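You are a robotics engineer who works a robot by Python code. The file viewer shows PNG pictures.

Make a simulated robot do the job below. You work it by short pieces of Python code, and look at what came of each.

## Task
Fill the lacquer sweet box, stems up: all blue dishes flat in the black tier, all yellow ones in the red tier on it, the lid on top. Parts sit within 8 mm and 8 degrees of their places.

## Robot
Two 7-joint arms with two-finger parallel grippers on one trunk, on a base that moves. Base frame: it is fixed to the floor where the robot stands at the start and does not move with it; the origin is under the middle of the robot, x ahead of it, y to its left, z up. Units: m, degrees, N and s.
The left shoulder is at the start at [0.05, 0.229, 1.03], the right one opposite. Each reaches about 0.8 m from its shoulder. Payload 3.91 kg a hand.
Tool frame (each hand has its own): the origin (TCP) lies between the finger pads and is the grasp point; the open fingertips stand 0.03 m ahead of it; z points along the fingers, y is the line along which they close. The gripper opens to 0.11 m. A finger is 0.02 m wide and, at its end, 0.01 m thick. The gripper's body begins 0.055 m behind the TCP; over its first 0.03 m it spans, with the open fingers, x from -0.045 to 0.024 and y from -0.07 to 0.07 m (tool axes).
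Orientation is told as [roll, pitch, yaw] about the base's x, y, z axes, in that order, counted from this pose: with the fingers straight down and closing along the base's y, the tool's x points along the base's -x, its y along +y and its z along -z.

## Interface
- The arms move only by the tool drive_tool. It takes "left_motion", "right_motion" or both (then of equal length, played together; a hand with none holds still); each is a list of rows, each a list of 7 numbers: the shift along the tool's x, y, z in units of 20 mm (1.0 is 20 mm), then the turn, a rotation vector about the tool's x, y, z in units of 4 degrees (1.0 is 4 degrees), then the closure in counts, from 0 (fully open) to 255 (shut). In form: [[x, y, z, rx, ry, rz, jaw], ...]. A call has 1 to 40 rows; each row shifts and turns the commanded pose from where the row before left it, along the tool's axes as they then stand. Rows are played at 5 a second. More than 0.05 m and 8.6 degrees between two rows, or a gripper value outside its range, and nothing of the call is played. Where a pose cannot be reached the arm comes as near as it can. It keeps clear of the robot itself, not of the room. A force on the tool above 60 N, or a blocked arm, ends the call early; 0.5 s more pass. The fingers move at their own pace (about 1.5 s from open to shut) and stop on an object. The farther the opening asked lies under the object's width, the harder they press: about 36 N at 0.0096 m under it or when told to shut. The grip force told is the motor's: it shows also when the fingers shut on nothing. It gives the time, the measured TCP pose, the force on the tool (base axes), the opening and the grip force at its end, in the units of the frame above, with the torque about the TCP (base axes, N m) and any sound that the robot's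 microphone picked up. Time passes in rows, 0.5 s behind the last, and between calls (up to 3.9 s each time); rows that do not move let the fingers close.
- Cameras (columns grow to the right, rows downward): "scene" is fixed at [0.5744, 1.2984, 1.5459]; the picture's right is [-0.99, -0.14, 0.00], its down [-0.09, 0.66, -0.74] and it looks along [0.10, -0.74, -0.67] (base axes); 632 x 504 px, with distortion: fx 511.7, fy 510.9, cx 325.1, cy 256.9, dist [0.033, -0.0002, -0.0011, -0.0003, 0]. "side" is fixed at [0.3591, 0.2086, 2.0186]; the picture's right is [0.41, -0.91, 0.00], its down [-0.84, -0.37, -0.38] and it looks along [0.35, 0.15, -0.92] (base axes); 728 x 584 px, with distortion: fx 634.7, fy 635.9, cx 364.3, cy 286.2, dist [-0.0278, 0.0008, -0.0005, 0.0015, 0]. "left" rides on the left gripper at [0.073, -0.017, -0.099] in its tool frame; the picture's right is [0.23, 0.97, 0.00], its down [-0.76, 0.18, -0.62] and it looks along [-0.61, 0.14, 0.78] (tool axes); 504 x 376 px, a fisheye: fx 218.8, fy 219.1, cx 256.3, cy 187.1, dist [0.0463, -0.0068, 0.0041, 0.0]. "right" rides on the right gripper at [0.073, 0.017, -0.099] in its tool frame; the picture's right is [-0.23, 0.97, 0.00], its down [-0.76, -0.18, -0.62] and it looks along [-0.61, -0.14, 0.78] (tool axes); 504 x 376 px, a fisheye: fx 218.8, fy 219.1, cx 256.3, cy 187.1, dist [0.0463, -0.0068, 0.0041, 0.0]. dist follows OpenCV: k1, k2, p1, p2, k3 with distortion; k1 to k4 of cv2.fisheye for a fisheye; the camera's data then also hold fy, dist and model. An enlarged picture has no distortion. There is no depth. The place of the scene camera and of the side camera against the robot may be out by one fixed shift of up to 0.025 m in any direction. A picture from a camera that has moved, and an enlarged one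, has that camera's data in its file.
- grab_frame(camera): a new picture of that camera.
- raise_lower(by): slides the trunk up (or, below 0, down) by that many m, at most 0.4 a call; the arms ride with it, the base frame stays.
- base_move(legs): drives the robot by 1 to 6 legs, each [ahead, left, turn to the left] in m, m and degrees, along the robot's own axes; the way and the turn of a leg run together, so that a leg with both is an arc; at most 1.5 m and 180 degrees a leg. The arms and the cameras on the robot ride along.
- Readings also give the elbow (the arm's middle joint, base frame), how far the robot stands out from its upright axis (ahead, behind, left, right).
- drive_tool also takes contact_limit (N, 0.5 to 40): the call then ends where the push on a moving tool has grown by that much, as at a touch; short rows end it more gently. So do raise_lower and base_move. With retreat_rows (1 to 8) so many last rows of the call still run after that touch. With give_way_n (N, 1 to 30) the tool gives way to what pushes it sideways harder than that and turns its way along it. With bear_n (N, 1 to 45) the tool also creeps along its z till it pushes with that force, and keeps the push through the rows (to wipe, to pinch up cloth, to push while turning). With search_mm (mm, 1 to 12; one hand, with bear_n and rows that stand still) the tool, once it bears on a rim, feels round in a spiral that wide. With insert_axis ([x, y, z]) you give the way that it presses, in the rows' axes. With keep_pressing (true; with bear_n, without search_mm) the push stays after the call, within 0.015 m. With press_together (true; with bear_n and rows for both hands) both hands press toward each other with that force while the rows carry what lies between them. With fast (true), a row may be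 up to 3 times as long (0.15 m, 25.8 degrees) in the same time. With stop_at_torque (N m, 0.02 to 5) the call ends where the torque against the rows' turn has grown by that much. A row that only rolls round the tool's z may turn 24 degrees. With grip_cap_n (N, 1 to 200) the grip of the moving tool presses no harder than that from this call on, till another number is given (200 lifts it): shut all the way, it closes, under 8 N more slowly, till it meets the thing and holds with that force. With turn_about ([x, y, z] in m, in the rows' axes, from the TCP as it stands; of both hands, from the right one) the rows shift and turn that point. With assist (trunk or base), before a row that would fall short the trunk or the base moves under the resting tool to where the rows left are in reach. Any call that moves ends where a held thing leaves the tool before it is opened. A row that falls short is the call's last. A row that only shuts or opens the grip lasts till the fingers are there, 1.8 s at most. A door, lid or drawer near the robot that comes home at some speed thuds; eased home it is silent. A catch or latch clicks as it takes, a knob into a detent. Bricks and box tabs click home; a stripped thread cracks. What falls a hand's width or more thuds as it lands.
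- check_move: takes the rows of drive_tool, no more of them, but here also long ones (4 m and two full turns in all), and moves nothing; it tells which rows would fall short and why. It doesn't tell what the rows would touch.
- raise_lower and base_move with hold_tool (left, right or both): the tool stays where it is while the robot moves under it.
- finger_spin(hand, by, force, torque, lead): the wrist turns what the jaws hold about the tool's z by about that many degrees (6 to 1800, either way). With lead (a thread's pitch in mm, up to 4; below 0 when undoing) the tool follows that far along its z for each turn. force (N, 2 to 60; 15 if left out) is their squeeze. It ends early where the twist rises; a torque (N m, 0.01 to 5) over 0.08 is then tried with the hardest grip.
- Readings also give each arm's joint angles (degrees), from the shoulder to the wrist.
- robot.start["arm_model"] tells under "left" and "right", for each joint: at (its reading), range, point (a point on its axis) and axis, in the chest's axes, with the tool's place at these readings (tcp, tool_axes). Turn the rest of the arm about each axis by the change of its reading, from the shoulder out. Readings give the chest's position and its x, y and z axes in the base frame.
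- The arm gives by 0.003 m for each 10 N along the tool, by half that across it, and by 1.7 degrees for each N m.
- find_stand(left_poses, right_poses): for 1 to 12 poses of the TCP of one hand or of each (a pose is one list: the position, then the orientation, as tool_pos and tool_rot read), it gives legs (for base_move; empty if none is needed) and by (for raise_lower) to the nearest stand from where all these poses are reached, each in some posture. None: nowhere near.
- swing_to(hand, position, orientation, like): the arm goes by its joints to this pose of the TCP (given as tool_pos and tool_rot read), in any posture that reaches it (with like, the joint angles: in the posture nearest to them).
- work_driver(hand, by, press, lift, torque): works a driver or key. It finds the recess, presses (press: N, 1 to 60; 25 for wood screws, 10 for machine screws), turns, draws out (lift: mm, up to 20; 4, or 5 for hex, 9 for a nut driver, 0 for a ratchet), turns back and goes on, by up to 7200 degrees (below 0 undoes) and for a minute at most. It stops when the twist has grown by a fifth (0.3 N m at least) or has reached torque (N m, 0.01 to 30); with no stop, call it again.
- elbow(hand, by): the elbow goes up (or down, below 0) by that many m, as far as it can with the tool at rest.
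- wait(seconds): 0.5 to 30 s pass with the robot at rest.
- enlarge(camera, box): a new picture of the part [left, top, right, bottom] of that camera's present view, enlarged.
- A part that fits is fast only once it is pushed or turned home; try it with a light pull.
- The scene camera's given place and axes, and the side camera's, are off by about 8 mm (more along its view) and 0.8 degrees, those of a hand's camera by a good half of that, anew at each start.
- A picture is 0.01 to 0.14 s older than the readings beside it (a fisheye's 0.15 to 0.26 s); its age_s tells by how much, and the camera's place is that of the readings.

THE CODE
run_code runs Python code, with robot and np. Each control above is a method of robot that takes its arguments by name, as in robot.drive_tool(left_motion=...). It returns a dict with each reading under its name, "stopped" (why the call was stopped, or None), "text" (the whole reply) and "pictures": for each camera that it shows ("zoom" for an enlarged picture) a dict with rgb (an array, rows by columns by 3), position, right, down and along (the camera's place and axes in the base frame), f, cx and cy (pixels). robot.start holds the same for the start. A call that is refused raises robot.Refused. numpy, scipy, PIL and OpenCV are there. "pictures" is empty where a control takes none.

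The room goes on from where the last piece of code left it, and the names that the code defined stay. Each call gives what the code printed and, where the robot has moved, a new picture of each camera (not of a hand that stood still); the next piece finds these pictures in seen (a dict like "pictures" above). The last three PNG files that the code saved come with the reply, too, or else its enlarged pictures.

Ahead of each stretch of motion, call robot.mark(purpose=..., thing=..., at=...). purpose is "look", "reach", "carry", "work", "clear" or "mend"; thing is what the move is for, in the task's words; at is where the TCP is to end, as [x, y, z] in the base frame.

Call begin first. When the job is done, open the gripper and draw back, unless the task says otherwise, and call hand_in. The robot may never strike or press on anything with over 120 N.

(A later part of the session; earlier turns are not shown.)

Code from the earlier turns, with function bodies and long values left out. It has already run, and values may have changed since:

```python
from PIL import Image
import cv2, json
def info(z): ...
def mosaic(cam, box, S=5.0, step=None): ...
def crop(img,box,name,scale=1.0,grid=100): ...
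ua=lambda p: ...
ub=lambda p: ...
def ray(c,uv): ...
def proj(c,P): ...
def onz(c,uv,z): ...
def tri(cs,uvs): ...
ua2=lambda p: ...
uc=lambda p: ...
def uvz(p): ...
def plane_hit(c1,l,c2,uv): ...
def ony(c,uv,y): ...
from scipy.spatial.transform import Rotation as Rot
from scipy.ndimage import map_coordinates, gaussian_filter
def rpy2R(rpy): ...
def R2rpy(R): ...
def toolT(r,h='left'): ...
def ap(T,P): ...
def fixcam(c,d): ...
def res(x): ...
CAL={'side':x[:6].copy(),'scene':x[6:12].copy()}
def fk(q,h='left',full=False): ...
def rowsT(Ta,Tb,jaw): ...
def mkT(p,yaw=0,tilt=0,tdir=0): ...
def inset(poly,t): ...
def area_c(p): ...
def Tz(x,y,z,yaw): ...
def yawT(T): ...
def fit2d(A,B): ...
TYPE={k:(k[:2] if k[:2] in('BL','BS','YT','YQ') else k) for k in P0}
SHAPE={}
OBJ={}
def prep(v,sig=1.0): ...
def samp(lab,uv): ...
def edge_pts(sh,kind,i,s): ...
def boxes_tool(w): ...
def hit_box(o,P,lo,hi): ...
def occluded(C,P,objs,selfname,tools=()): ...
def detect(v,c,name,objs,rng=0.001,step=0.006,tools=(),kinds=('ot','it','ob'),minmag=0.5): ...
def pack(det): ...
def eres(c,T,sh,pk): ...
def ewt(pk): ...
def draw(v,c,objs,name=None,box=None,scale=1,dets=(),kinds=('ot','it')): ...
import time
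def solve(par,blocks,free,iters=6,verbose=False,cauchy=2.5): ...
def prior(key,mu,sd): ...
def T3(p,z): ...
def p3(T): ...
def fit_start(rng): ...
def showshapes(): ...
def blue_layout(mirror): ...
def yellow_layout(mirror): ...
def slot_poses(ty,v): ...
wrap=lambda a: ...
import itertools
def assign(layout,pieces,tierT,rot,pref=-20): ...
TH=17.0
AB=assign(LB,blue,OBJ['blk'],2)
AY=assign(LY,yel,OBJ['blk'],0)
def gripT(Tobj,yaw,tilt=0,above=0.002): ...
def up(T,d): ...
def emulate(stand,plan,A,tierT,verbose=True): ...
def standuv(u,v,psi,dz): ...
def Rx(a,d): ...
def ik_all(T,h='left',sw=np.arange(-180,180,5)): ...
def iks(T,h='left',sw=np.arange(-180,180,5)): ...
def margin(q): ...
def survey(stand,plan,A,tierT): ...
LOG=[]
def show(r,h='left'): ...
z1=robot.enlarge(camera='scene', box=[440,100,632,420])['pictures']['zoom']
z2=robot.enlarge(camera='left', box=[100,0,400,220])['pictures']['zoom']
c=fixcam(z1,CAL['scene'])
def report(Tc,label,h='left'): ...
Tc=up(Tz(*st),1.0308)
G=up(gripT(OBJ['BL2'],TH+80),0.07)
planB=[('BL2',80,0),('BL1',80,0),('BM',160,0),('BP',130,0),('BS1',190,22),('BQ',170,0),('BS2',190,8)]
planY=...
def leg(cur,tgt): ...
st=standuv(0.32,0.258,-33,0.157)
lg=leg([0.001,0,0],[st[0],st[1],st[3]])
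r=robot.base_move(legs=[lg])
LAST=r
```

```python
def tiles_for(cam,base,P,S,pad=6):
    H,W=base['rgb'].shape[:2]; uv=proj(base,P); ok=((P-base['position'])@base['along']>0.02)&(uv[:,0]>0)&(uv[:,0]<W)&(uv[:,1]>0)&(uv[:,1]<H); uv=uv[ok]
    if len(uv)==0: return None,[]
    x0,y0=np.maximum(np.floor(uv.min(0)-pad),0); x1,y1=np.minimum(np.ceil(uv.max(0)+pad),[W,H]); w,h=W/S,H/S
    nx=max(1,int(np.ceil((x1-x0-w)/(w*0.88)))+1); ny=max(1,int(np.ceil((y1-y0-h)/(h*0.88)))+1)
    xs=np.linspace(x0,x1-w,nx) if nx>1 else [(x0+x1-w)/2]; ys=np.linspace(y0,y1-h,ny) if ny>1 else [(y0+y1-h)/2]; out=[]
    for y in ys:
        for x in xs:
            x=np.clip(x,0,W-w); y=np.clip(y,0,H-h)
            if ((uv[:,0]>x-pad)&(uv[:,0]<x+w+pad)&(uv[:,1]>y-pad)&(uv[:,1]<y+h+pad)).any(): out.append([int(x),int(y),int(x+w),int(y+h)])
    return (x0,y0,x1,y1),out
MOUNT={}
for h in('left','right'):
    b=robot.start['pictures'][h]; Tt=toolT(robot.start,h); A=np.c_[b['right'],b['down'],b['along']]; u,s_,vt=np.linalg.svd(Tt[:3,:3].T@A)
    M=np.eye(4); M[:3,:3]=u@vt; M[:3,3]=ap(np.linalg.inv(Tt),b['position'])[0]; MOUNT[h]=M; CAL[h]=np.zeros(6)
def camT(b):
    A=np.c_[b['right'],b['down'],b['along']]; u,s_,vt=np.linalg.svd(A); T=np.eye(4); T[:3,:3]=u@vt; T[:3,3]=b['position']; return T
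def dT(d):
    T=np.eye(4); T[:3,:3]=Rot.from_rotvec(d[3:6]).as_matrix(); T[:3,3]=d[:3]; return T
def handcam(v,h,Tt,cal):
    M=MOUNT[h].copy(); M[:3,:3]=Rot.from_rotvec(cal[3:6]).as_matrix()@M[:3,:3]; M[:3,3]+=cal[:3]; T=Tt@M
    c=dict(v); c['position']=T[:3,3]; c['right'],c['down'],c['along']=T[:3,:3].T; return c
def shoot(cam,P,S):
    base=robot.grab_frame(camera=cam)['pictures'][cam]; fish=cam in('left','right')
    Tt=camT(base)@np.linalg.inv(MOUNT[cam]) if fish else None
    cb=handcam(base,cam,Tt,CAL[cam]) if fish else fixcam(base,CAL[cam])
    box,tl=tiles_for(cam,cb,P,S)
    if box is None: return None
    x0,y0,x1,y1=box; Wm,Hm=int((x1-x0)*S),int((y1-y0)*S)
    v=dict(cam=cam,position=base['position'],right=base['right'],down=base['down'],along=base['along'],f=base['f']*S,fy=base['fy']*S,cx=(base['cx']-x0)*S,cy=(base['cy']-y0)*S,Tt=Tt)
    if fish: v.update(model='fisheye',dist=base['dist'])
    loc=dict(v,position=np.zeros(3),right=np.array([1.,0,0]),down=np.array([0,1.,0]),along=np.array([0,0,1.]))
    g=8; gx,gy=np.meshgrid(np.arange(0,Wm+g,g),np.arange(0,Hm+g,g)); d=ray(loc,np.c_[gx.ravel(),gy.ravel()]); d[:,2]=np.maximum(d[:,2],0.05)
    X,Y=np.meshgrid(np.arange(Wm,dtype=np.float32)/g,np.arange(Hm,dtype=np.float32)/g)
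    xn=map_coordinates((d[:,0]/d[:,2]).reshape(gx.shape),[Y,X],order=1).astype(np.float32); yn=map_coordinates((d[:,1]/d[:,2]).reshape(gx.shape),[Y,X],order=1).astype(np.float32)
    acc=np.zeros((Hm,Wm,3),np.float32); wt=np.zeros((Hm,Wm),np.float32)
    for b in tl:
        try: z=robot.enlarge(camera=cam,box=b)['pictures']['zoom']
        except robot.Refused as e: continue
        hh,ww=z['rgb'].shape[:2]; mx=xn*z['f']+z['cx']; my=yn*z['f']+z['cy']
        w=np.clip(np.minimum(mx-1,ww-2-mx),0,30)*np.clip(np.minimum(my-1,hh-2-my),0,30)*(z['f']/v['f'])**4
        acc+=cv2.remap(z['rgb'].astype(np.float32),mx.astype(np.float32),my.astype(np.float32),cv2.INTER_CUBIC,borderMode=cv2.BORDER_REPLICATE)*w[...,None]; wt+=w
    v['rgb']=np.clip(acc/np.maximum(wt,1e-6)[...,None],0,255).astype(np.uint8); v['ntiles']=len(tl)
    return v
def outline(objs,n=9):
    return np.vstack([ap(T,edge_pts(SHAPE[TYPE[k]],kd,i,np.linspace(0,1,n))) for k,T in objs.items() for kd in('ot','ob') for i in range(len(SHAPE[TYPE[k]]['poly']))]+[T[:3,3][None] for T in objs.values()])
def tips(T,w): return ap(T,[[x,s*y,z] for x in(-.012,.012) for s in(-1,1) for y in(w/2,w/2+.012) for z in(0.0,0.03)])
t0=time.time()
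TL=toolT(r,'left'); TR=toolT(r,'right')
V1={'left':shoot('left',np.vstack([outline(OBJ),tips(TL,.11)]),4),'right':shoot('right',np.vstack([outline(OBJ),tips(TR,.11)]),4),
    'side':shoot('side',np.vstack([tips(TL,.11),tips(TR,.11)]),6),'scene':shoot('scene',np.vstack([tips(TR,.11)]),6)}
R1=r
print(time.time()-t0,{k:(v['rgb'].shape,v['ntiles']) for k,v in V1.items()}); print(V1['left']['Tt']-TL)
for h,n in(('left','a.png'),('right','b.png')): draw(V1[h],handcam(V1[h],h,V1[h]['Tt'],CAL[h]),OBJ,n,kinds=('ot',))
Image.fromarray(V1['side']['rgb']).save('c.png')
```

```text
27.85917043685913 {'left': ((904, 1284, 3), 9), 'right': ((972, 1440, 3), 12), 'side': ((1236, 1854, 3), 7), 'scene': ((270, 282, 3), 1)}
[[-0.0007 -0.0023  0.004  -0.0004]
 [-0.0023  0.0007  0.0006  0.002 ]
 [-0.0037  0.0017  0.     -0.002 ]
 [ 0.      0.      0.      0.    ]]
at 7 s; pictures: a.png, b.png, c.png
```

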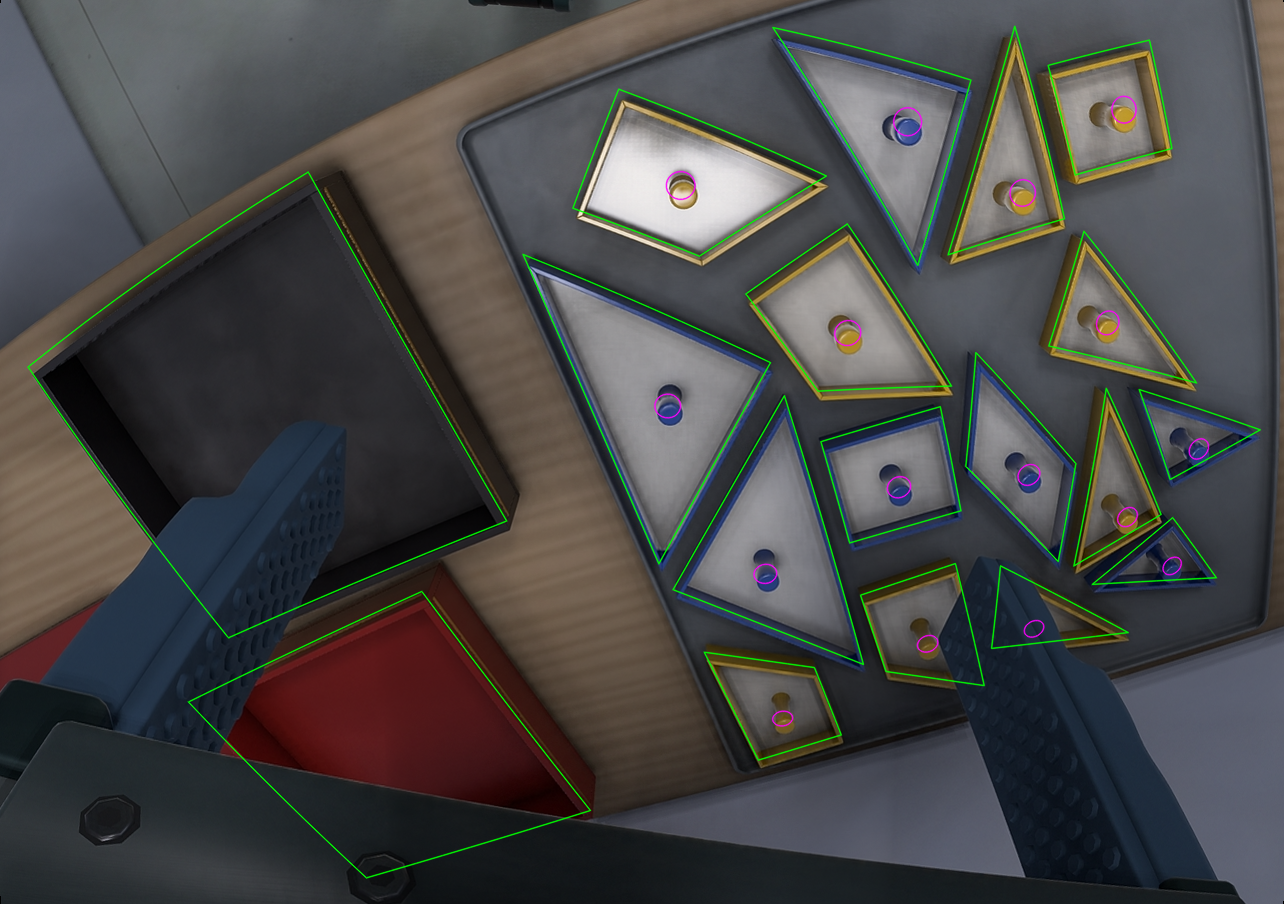

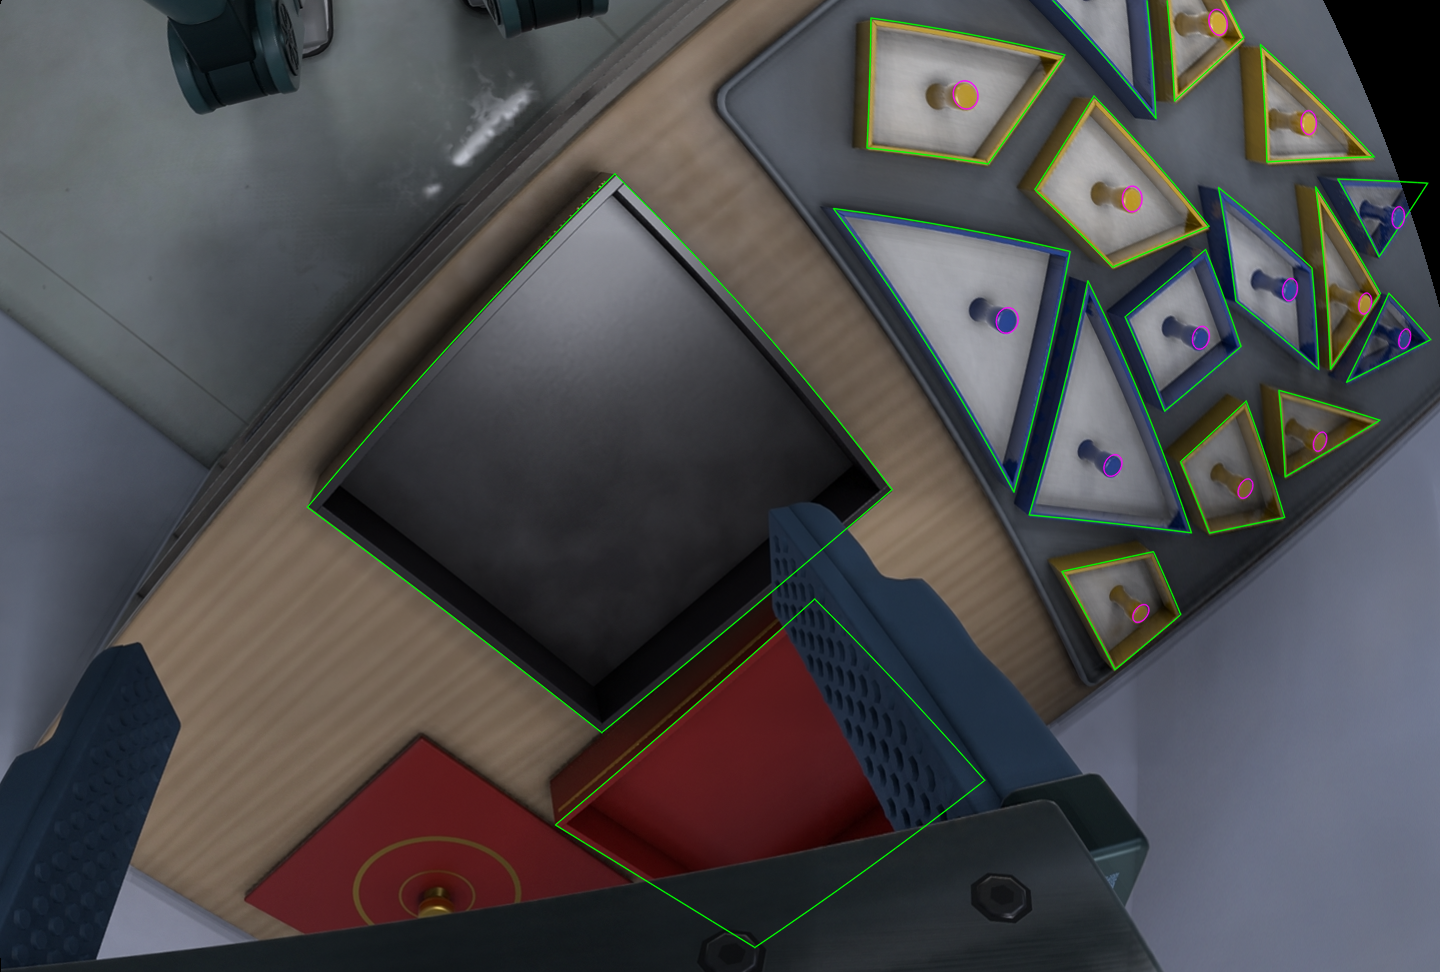

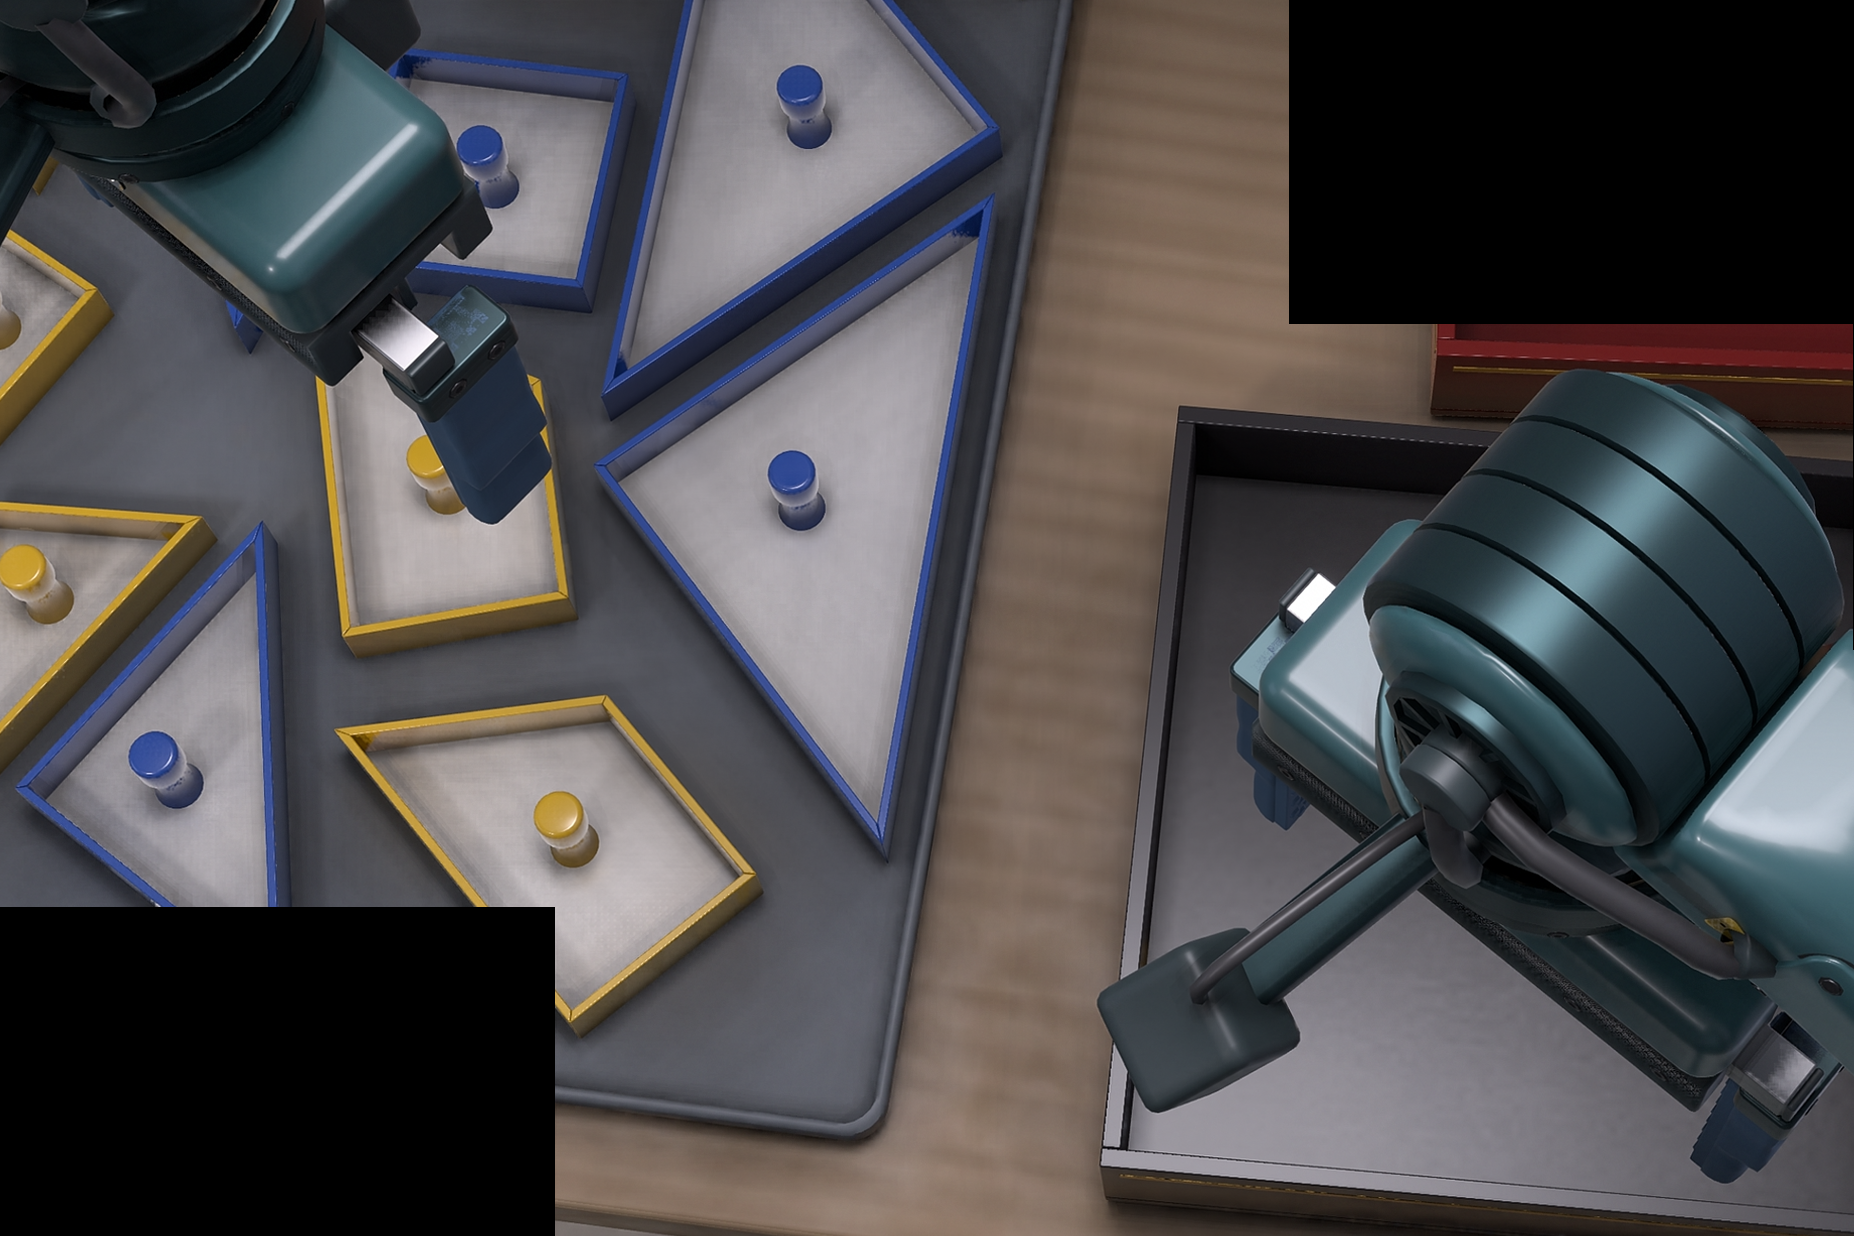

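```python
def dvec(Ta,Tb):
    D=np.linalg.inv(Ta)@Tb; return np.r_[D[:3,3]*1000,np.degrees(Rot.from_matrix(D[:3,:3]).as_rotvec())]
for h in('left','right'):
    print(h)
    for T,b in((toolT(robot.start,h),robot.start['pictures'][h]),(toolT(R1,h),V1[h])):
        M=np.linalg.inv(T)@camT(b); print(M[:3,3]*1000,Rot.from_matrix(M[:3,:3]).as_euler('ZYZ',degrees=True),M[:3,:3].T.ravel())
print(np.linalg.inv(rpy2R([0,-0.1,0.1]))@(z2['position']-[0.2873, 0.302, 1.2558]), info(z2))
g=robot.grab_frame(camera='left'); print(g['text']); print(info(g['pictures']['left']))
print(seen['left']['position'],V1['left']['position'])
```

```text
left
[ 73.857  -17.8708 -99.9291] [167.0306  38.4472 -90.0607] [ 0.2252  0.9743  0.0007 -0.763   0.1768 -0.6218 -0.6059  0.1395  0.7832]
[ 75.1528 -16.4384 -97.669 ] [166.837   38.6737 -89.9871] [ 0.2276  0.9738 -0.0001 -0.7603  0.1776 -0.6249 -0.6085  0.1423  0.7807]
right
[  74.5   16.7 -100.2] [-166.9094   38.4643  -89.9085] [-0.2277  0.9737 -0.001  -0.7623 -0.1789 -0.622  -0.6059 -0.1409  0.783 ]
[  74.1614   15.3354 -100.1   ] [-166.9217   38.4986  -89.9109] [-0.2275  0.9738 -0.001  -0.762  -0.1786 -0.6225 -0.6063 -0.1409  0.7826]
[ 0.0728 -0.0173 -0.0985] {'position': array([0.2144, 0.2846, 1.3542]), 'right': array([-0.2287,  0.9735,  0.0005]), 'down': array([0.7618, 0.1786, 0.6227]), 'along': array([ 0.6061,  0.1428, -0.7825]), 'f': 233.2, 'cx': 267.3, 'cy': 391.0, 'age_s': 0.177, 'rgb': (504, 504, 3)}
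taken
{'position': array([0.5102, 0.5548, 1.3545]), 'right': array([0.0514, 0.9987, 0.0006]), 'down': array([ 0.7807, -0.0405,  0.6235]), 'along': array([ 0.6228, -0.0317, -0.7818]), 'f': 218.8, 'cx': 256.3, 'cy': 187.1, 'fy': 219.1, 'dist': array([ 0.0463, -0.0068,  0.0041,  0.    ]), 'model': 'fisheye', 'age_s': 0.197, 'rgb': (376, 504, 3)}
[0.5102 0.5548 1.3545] [0.5102 0.5548 1.3545]
at 7 s; pictures: none, as the robot has not moved
```

```python
for h,sg in(('left',1),('right',-1)):
    M=np.eye(4); M[:3,:3]=Rot.from_euler('ZYZ',[sg*166.9,38.5,-90],degrees=True).as_matrix(); M[:3,3]=[0.0733,-sg*0.017,-0.0992]; MOUNT[h]=M
def avgT(Ts,w=None):
    T=np.eye(4); T[:3,:3]=Rot.from_matrix([t[:3,:3] for t in Ts]).mean(w).as_matrix(); T[:3,3]=np.average([t[:3,3] for t in Ts],0,w); return T
def withT(v,T):
    c=dict(v); c['position']=T[:3,3]; c['right'],c['down'],c['along']=T[:3,:3].T; return c
def gradmag(v,sig):
    key='gm%g'%sig
    if key not in v:
        lab=prep(v); gx=cv2.Sobel(lab,cv2.CV_32F,1,0)/8; gy=cv2.Sobel(lab,cv2.CV_32F,0,1)/8
        v[key]=cv2.GaussianBlur(np.minimum(np.sqrt((gx**2+gy**2).sum(2)),5),(0,0),sig)
    return v[key]
def vis_pts(c,objs,names,tools,step=0.004):
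    out=[]
    for k in names:
        sh=SHAPE[TYPE[k]]; p=sh['poly']
        P=np.vstack([ap(objs[k],edge_pts(sh,kd,i,np.linspace(0.04,0.96,max(4,int(np.linalg.norm(p[(i+1)%len(p)]-p[i])/step))))) for kd in('ot','it') for i in range(len(p))])
        out.append(P[~occluded(c['position'],P,objs,k,tools)])
    P=np.vstack(out); uv=proj(c,P); H,W=c['rgb'].shape[:2]
    return P[(uv[:,0]>5)&(uv[:,0]<W-5)&(uv[:,1]>5)&(uv[:,1]<H-5)&((P-c['position'])@c['along']>0.02)]
def coarse(v,c,P,move,grids,sig=1.0):
    gm=gradmag(v,sig); best=(-1,None)
    for d in itertools.product(*grids):
        uv=proj(c,move(P,d)); s=map_coordinates(gm,[uv[:,1],uv[:,0]],order=1,mode='constant').mean()
        if s>best[0]: best=(s,d)
    return best
def loc_cam(v,Tc,objs,names,tools,span=0.008):
    c=withT(v,Tc); P=vis_pts(c,objs,names,tools)
    g=np.arange(-span,span+1e-6,0.001); s,d=coarse(v,c,P,lambda P,d:P-[d[0],d[1],d[2]],[g,g,[-.004,-.002,0,.002,.004]])
    Tc=Tc.copy(); Tc[:3,3]+=d
    for rng in(0.0014,0.001,0.0008):
        c=withT(v,Tc); B=[prior('d',0,[.01]*3+[.02]*3)]
        for k in names:
            pk=pack(detect(v,c,k,objs,rng,0.005,tools,kinds=('ot','it'))); w=ewt(pk)/0.4*(0.5 if TYPE[k]=='tier' else 1)
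            B.append((['d'],lambda d,k=k,pk=pk,w=w,Tc=Tc:eres(withT(v,Tc@dT(d)),objs[k],SHAPE[TYPE[k]],pk)*w,True))
        par={'d':np.zeros(6)}; o=solve(par,B,['d']); Tc=Tc@dT(par['d'])
    print('loc n',o['n'],'med',round(o['med'],2),'sd',o['sd']['d']*1000)
    return Tc
HE=[]
for h in('left','right'):
    v=V1[h]; Tt=avgT([toolT(R1,h),camT(v)@np.linalg.inv(MOUNT[h])])
    Tc=loc_cam(v,Tt@MOUNT[h],OBJ,list(OBJ),[(Tt,0.11)]); HE.append((h,Tt,Tc)); print(h,dvec(Tt@MOUNT[h],Tc),(Tc-Tt@MOUNT[h])[:3,3]*1000)
    v['Tc']=Tc
    c=withT(v,Tc); a=draw(v,c,OBJ,kinds=('ot',))
    Tt2=Tc@np.linalg.inv(MOUNT[h])
    for sg in(-1,1):
        cv2.polylines(a,[(proj(c,ap(Tt2,[[-.01,sg*.055,-.03],[-.01,sg*.055,0],[-.01,sg*.055,.03],[.01,sg*.055,.03],[.01,sg*.055,0],[.01,sg*.055,-.03]]))*16).astype(np.int32)],False,(255,0,0),1,cv2.LINE_AA,4)
    Image.fromarray(a).save(h+'.png')
```

```text
loc n 1997 med 0.25 sd [0.0866 0.0973 0.0428 0.1678 0.1319 0.0789]
left [-0.8322 -1.4456 -1.6461  0.4395 -0.0394 -0.01  ] [-2.1963 -0.7194  0.3883]
loc n 1928 med 0.49 sd [0.0547 0.0903 0.0726 0.1471 0.0983 0.08  ]
right [-0.5885  0.457  -1.5437  0.0029 -0.0056 -0.1166] [-0.8141 -0.2197  1.4923]
at 7 s; pictures: left.png, right.png
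```

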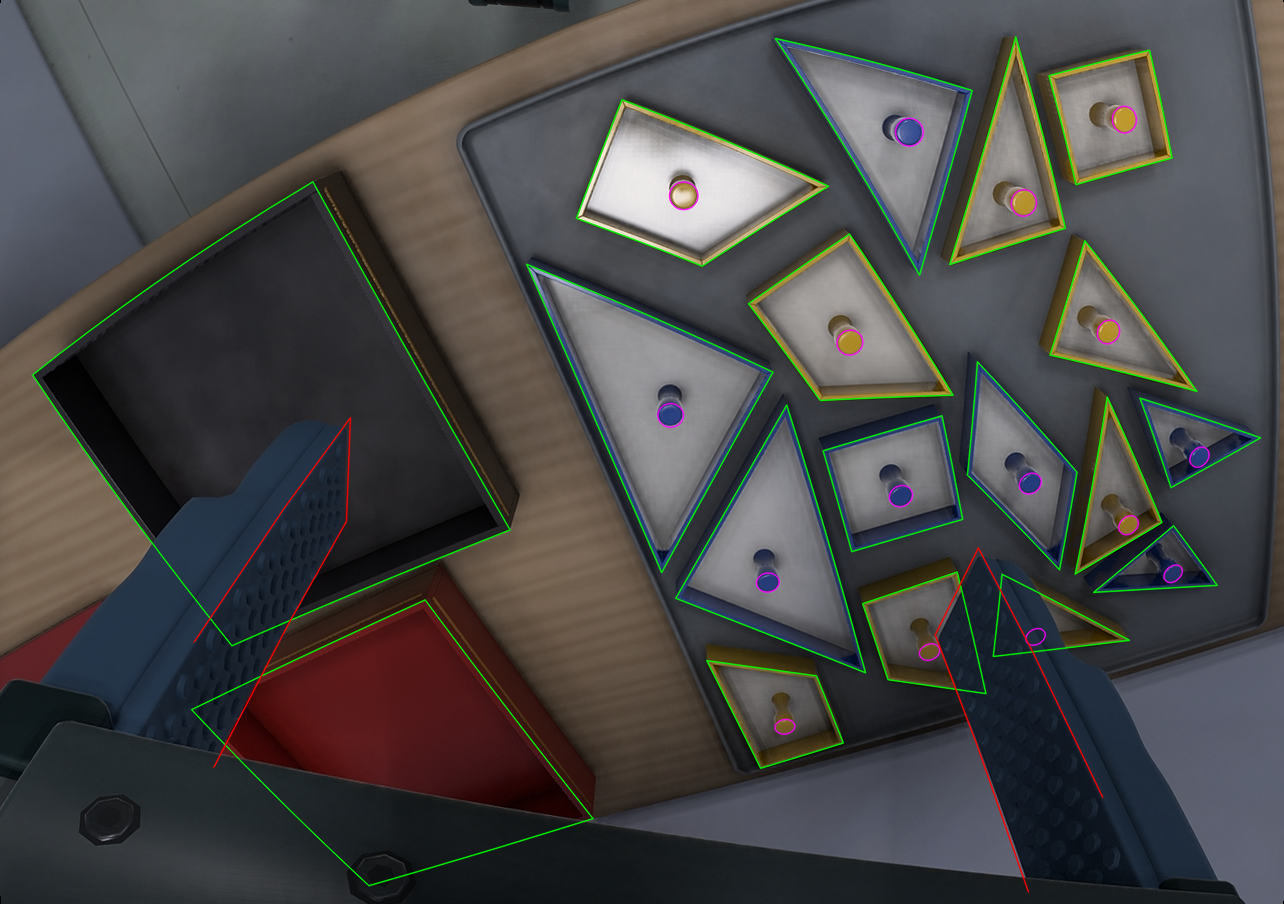

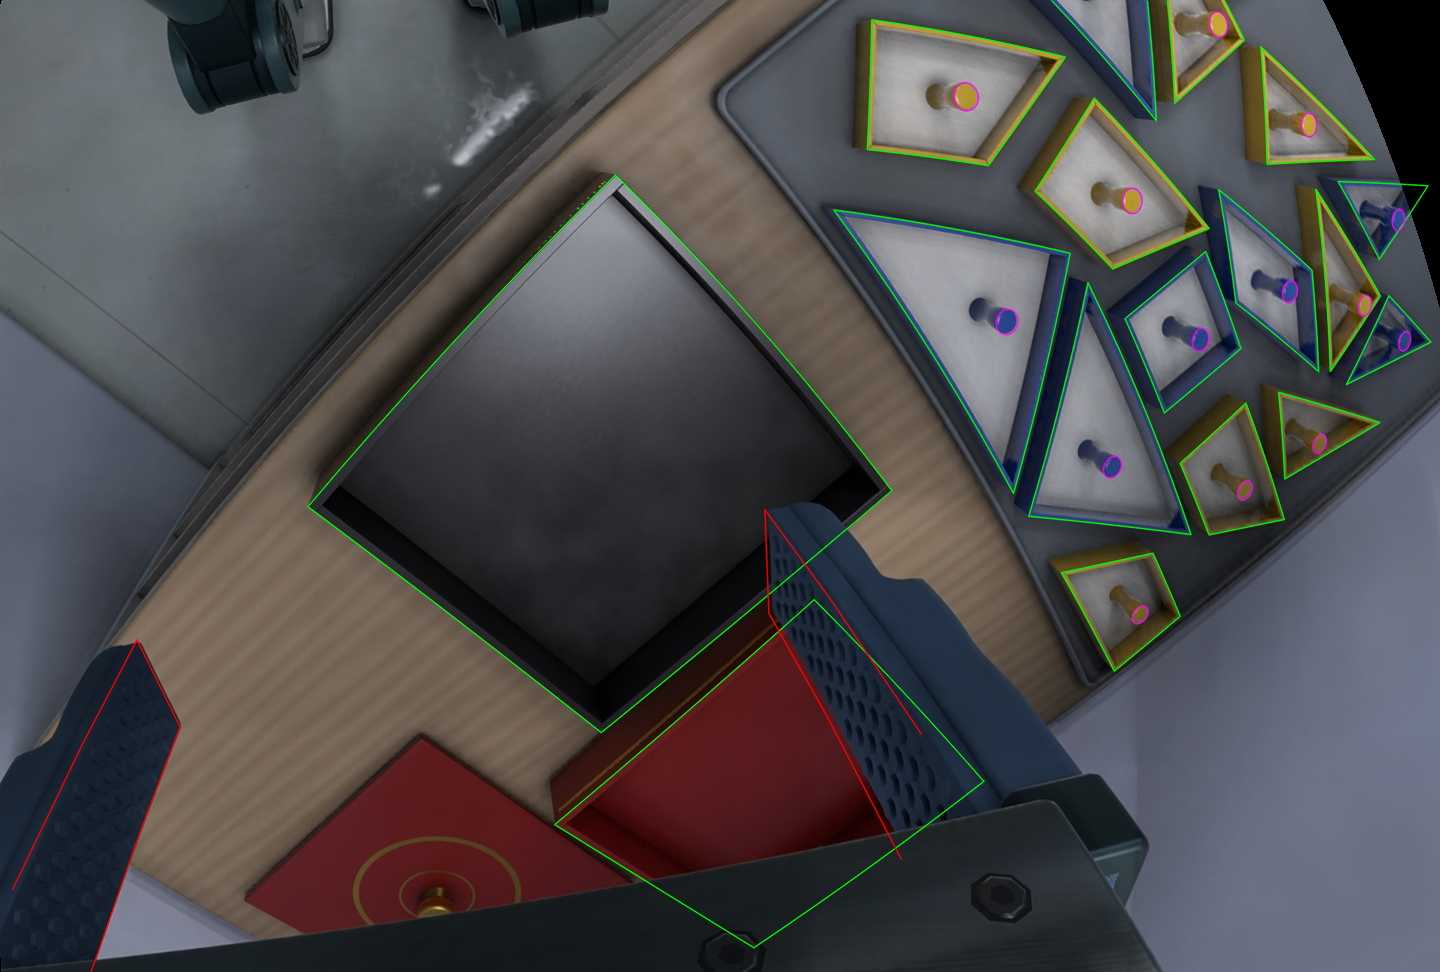

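```python
from scipy.spatial.transform import Slerp
def jawc(w): return float(np.clip(255*(1-w/0.11),0,255))
def lerpT(Ta,Tb,s,sp=None):
    T=np.eye(4); rv=Rot.from_matrix(Tb[:3,:3]@Ta[:3,:3].T).as_rotvec()
    T[:3,:3]=Rot.from_rotvec(rv*s).as_matrix()@Ta[:3,:3]; sp=s if sp is None else sp; T[:3,3]=Ta[:3,3]+(Tb[:3,3]-Ta[:3,3])*sp; return T
def line(Ta,Tb,v=0.04,n=30): return [(lerpT(Ta,Tb,s),v) for s in np.linspace(0,1,n)]
def arc(Ta,Tb,ha,hb,ka,kb,va=0.02,vb=0.02,v=0.045,bow=None):
    A,Bq=up(Ta,ha),up(Tb,hb); out=line(Ta,A,va) if ha>0 else []
    for t in np.linspace(0,1,120):
        s=3*t*t-2*t**3; T=lerpT(A,Bq,s); T[2,3]+=3*(1-t)**2*t*ka+3*(1-t)*t*t*kb
        if bow is not None: T[:3,3]+=np.array(bow)*4*s*(1-s)
        out.append((T,v))
    if hb>0: out+=line(Bq,Tb,vb)
    return out
def timed(path,wmax=7.8,acc=0.45):
    """sample a dense path into rows with eased speed"""
    Ts=[p[0] for p in path]; dp=np.array([np.linalg.norm(b[:3,3]-a[:3,3]) for a,b in zip(Ts,Ts[1:])])
    da=np.array([np.degrees(Rot.from_matrix(b[:3,:3]@a[:3,:3].T).magnitude()) for a,b in zip(Ts,Ts[1:])])
    ds=np.maximum(dp/0.045,da/wmax)+1e-9; vm=np.minimum(1,ds/(dp/np.array([p[1] for p in path[1:]])+1e-12)); vm[ds<1e-6]=1
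    v=np.r_[0,np.minimum(vm[:-1],vm[1:]),0]
    for i in range(1,len(v)): v[i]=min(v[i],np.sqrt(v[i-1]**2+2*acc*ds[i-1]))
    for i in range(len(v)-2,-1,-1): v[i]=min(v[i],np.sqrt(v[i+1]**2+2*acc*ds[i]))
    t=np.r_[0,np.cumsum(2*ds/np.maximum(v[:-1]+v[1:],1e-3))]; n=max(1,int(np.ceil(t[-1]))); out=[]
    for x in np.interp(np.arange(1,n+1)*t[-1]/n,t,np.arange(len(t))):
        i=min(int(x),len(Ts)-2); out.append(lerpT(Ts[i],Ts[i+1],x-i))
    out[-1]=Ts[-1]
    return out
CMD={'left':HE[0][1].copy(),'right':HE[1][1].copy()}; JAW={'left':0.,'right':0.}
def mkrows(h,Ts,jaw):
    jaw=np.broadcast_to(jaw,len(Ts)); rows=[]; prev=CMD[h]
    for T,j in zip(Ts,jaw): rows.append([float(a) for a in rowsT(prev,T,j)]); prev=T
    return rows
def check(h,Ts,jaw): return robot.check_move(**{h+'_motion':mkrows(h,Ts,jaw)})['text']
def go(h,Ts,jaw,chk=True,**kw):
    global LAST
    rows=mkrows(h,Ts,jaw)
    if chk:
        t=robot.check_move(**{h+'_motion':rows})['text']
        if 'short' in t: raise RuntimeError(t)
    r=robot.drive_tool(**{h+'_motion':rows},**kw); LAST=r; JAW[h]=rows[-1][6]
    m=toolT(r,h)
    if h in r['pictures']: m=avgT([m,camT(r['pictures'][h])@np.linalg.inv(MOUNT[h])])
    CMD[h]=Ts[-1].copy() if not r['stopped'] else m
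    show(r,h); print('   rows',len(rows),'meas-cmd mm',((m-Ts[-1])[:3,3]*1000).round(1),'deg',np.degrees(Rot.from_matrix(m[:3,:3]@Ts[-1][:3,:3].T).as_rotvec()).round(2))
    LOG.append((h,Ts[-1].copy(),m,r['clock'],r['stopped']))
    return r
def chestT(r):
    T=np.eye(4); A=np.array(r['chest axes']).T; u,s_,vt=np.linalg.svd(A); T[:3,:3]=u@vt; T[:3,3]=r['chest position']; return T
Tch=chestT(LAST)
Tpark=Tch@mkT([0.27,-0.32,-0.06],-70)
Ts=timed(line(CMD['right'],Tpark,0.045,80)); print(len(Ts),check('right',Ts,0))
robot.mark(purpose='clear',thing='right hand out of the way of the black tier',at=Tpark[:3,3].tolist())
r=go('right',Ts,0)
```

```text
12 every row is in reach
t 9.4 stopped None | right [0.3985, -0.0459, 1.1264] [0.0, 0.2, -85.9] F [0.4, 0.4, -0.2] M [-0.02, 0.0, -0.01] w 0.11 0.0
   q [118.6, 85.5, -88.1, 134.5, -66.0, 109.4, -56.9] elbow [0.1635, -0.1984, 1.2105] chest [0.2271, 0.3392, 1.1875] base [0.2303, 0.3387, -15.9]
    ["right joints allow a turn about the tool's z of: [230.0, -110.0]"]
   rows 12 meas-cmd mm [ 0.6 -2.7 -1.5] deg [0.21 0.   0.18]
at 9 s; pictures: scene, right, side
```

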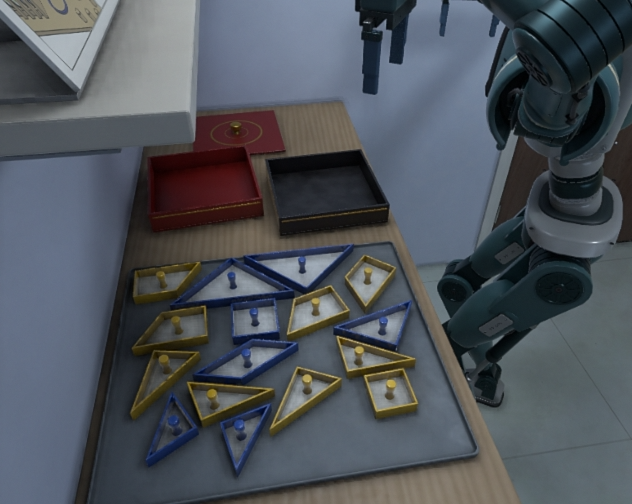

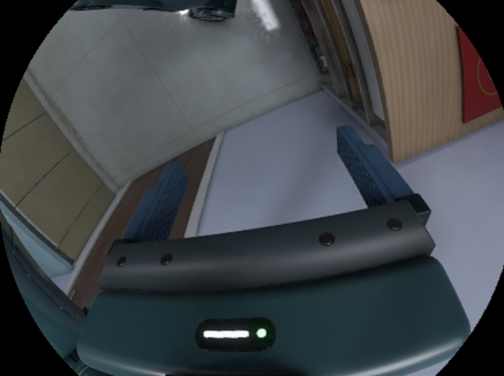

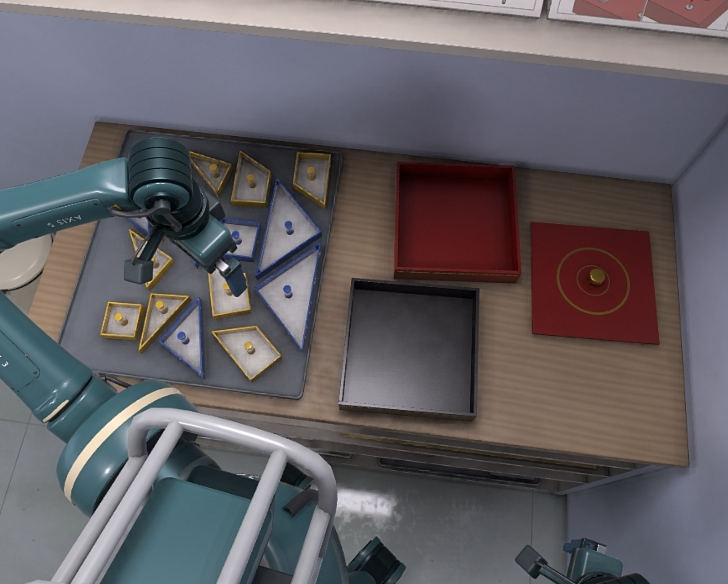

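```python
G=gripT(OBJ['BL2'],TH+80); Tpre=up(G,0.08); Tch=chestT(LAST)
s,q,e=iks(np.linalg.inv(Tch)@Tpre,sw=[75])[1][0]; print(q)
robot.mark(purpose='reach',thing='big blue triangle dish',at=G[:3,3].tolist())
r=robot.swing_to(hand='left',position=Tpre[:3,3].tolist(),orientation=R2rpy(Tpre[:3,:3]).tolist(),like=q.tolist()); LAST=r; show(r); CMD['left']=Tpre.copy(); print(Tpre[:3,3])
```

```text
[  47.1975   64.2024  -48.3477  109.4098 -105.7248   97.2958  -29.2691]
t 12.3 stopped None | left [0.7195, 0.5457, 0.9393] [-0.1, 0.0, 97.1] F [0.3, -1.0, -0.3] M [-0.03, -0.04, -0.01] w 0.11 0.0
   q [46.3, 63.7, -47.4, 109.4, -106.4, 97.8, -29.1] elbow [0.5287, 0.7745, 1.094] chest [0.2277, 0.3394, 1.1887] base [0.2303, 0.3387, -15.9]
[0.7193 0.5456 0.9391]
at 12 s; pictures: scene, left, side
```

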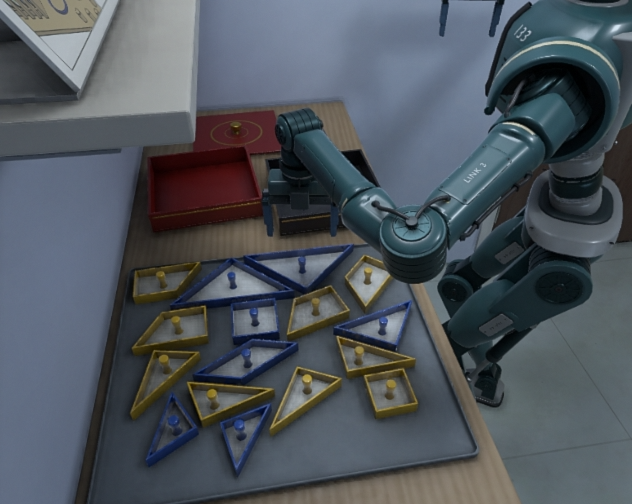

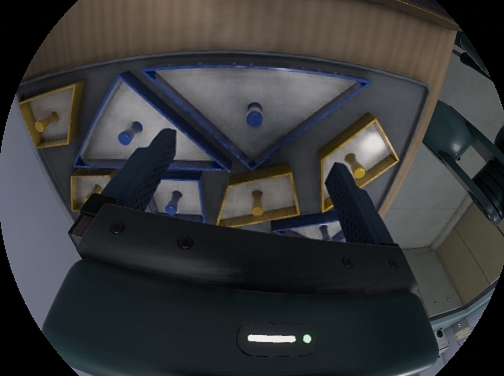

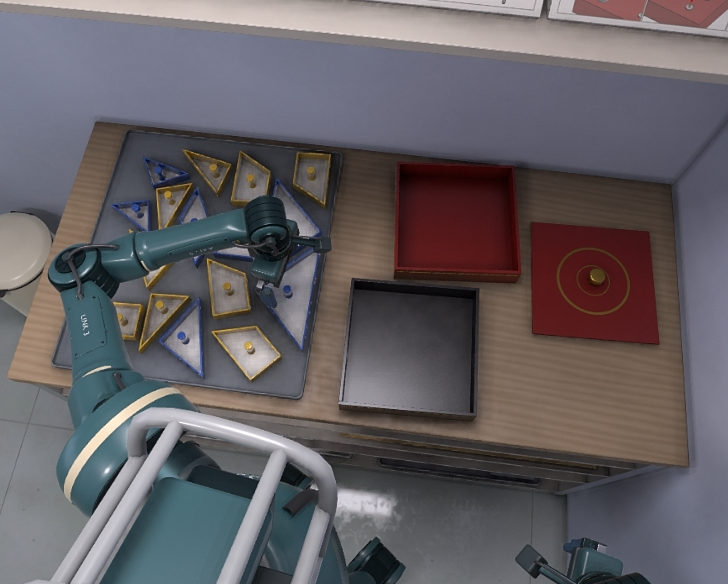

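```python
near={k:OBJ[k] for k in('BL1','BL2','YQ3','YQ4','BQ','YQ2','BM')}
Tt=CMD['left']
V2={'left':shoot('left',np.vstack([outline(near),tips(Tt,.11)]),4),'side':shoot('side',tips(Tt,.11),6),'scene':shoot('scene',tips(Tt,.11),6)}
v=V2['left']; Tc=loc_cam(v,Tt@MOUNT['left'],OBJ,list(near),[(Tt,0.11)]); v['Tc']=Tc; HE.append(('left',Tt.copy(),Tc))
print(dvec(Tt@MOUNT['left'],Tc),(Tc-Tt@MOUNT['left'])[:3,3]*1000)
def drawfing(a,c,T,w,scale=1):
    for sg in(-1,1):
        for y,col in((w/2,(255,0,0)),(w/2+.01,(255,255,0))):
            cv2.polylines(a,[(((proj(c,ap(T,[[-.01,sg*y,0.008],[-.01,sg*y,.03],[.01,sg*y,.03],[.01,sg*y,0.008]]))+.5)*scale-.5)*16).astype(np.int32)],False,col,1,cv2.LINE_AA,4)
c=withT(v,Tc); a=draw(v,c,near,kinds=('ot',)); drawfing(a,c,Tc@np.linalg.inv(MOUNT['left']),.11); Image.fromarray(a).save('a.png')
for cn,n in(('side','b.png'),('scene','c.png')):
    v=V2[cn]; c=fixcam(v,CAL[cn]); a=draw(v,c,near,scale=2.5,kinds=('ot',)); drawfing(a,c,Tt,.11,2.5); Image.fromarray(a).save(n)
```

```text
loc n 710 med 0.35 sd [0.0364 0.0569 0.0187 0.2384 0.1161 0.065 ]
[ 2.2805  1.7209 -0.4513  0.4282  0.0068 -0.0526] [-2.5079  0.2172  1.4245]
at 12 s; pictures: a.png, b.png, c.png
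```

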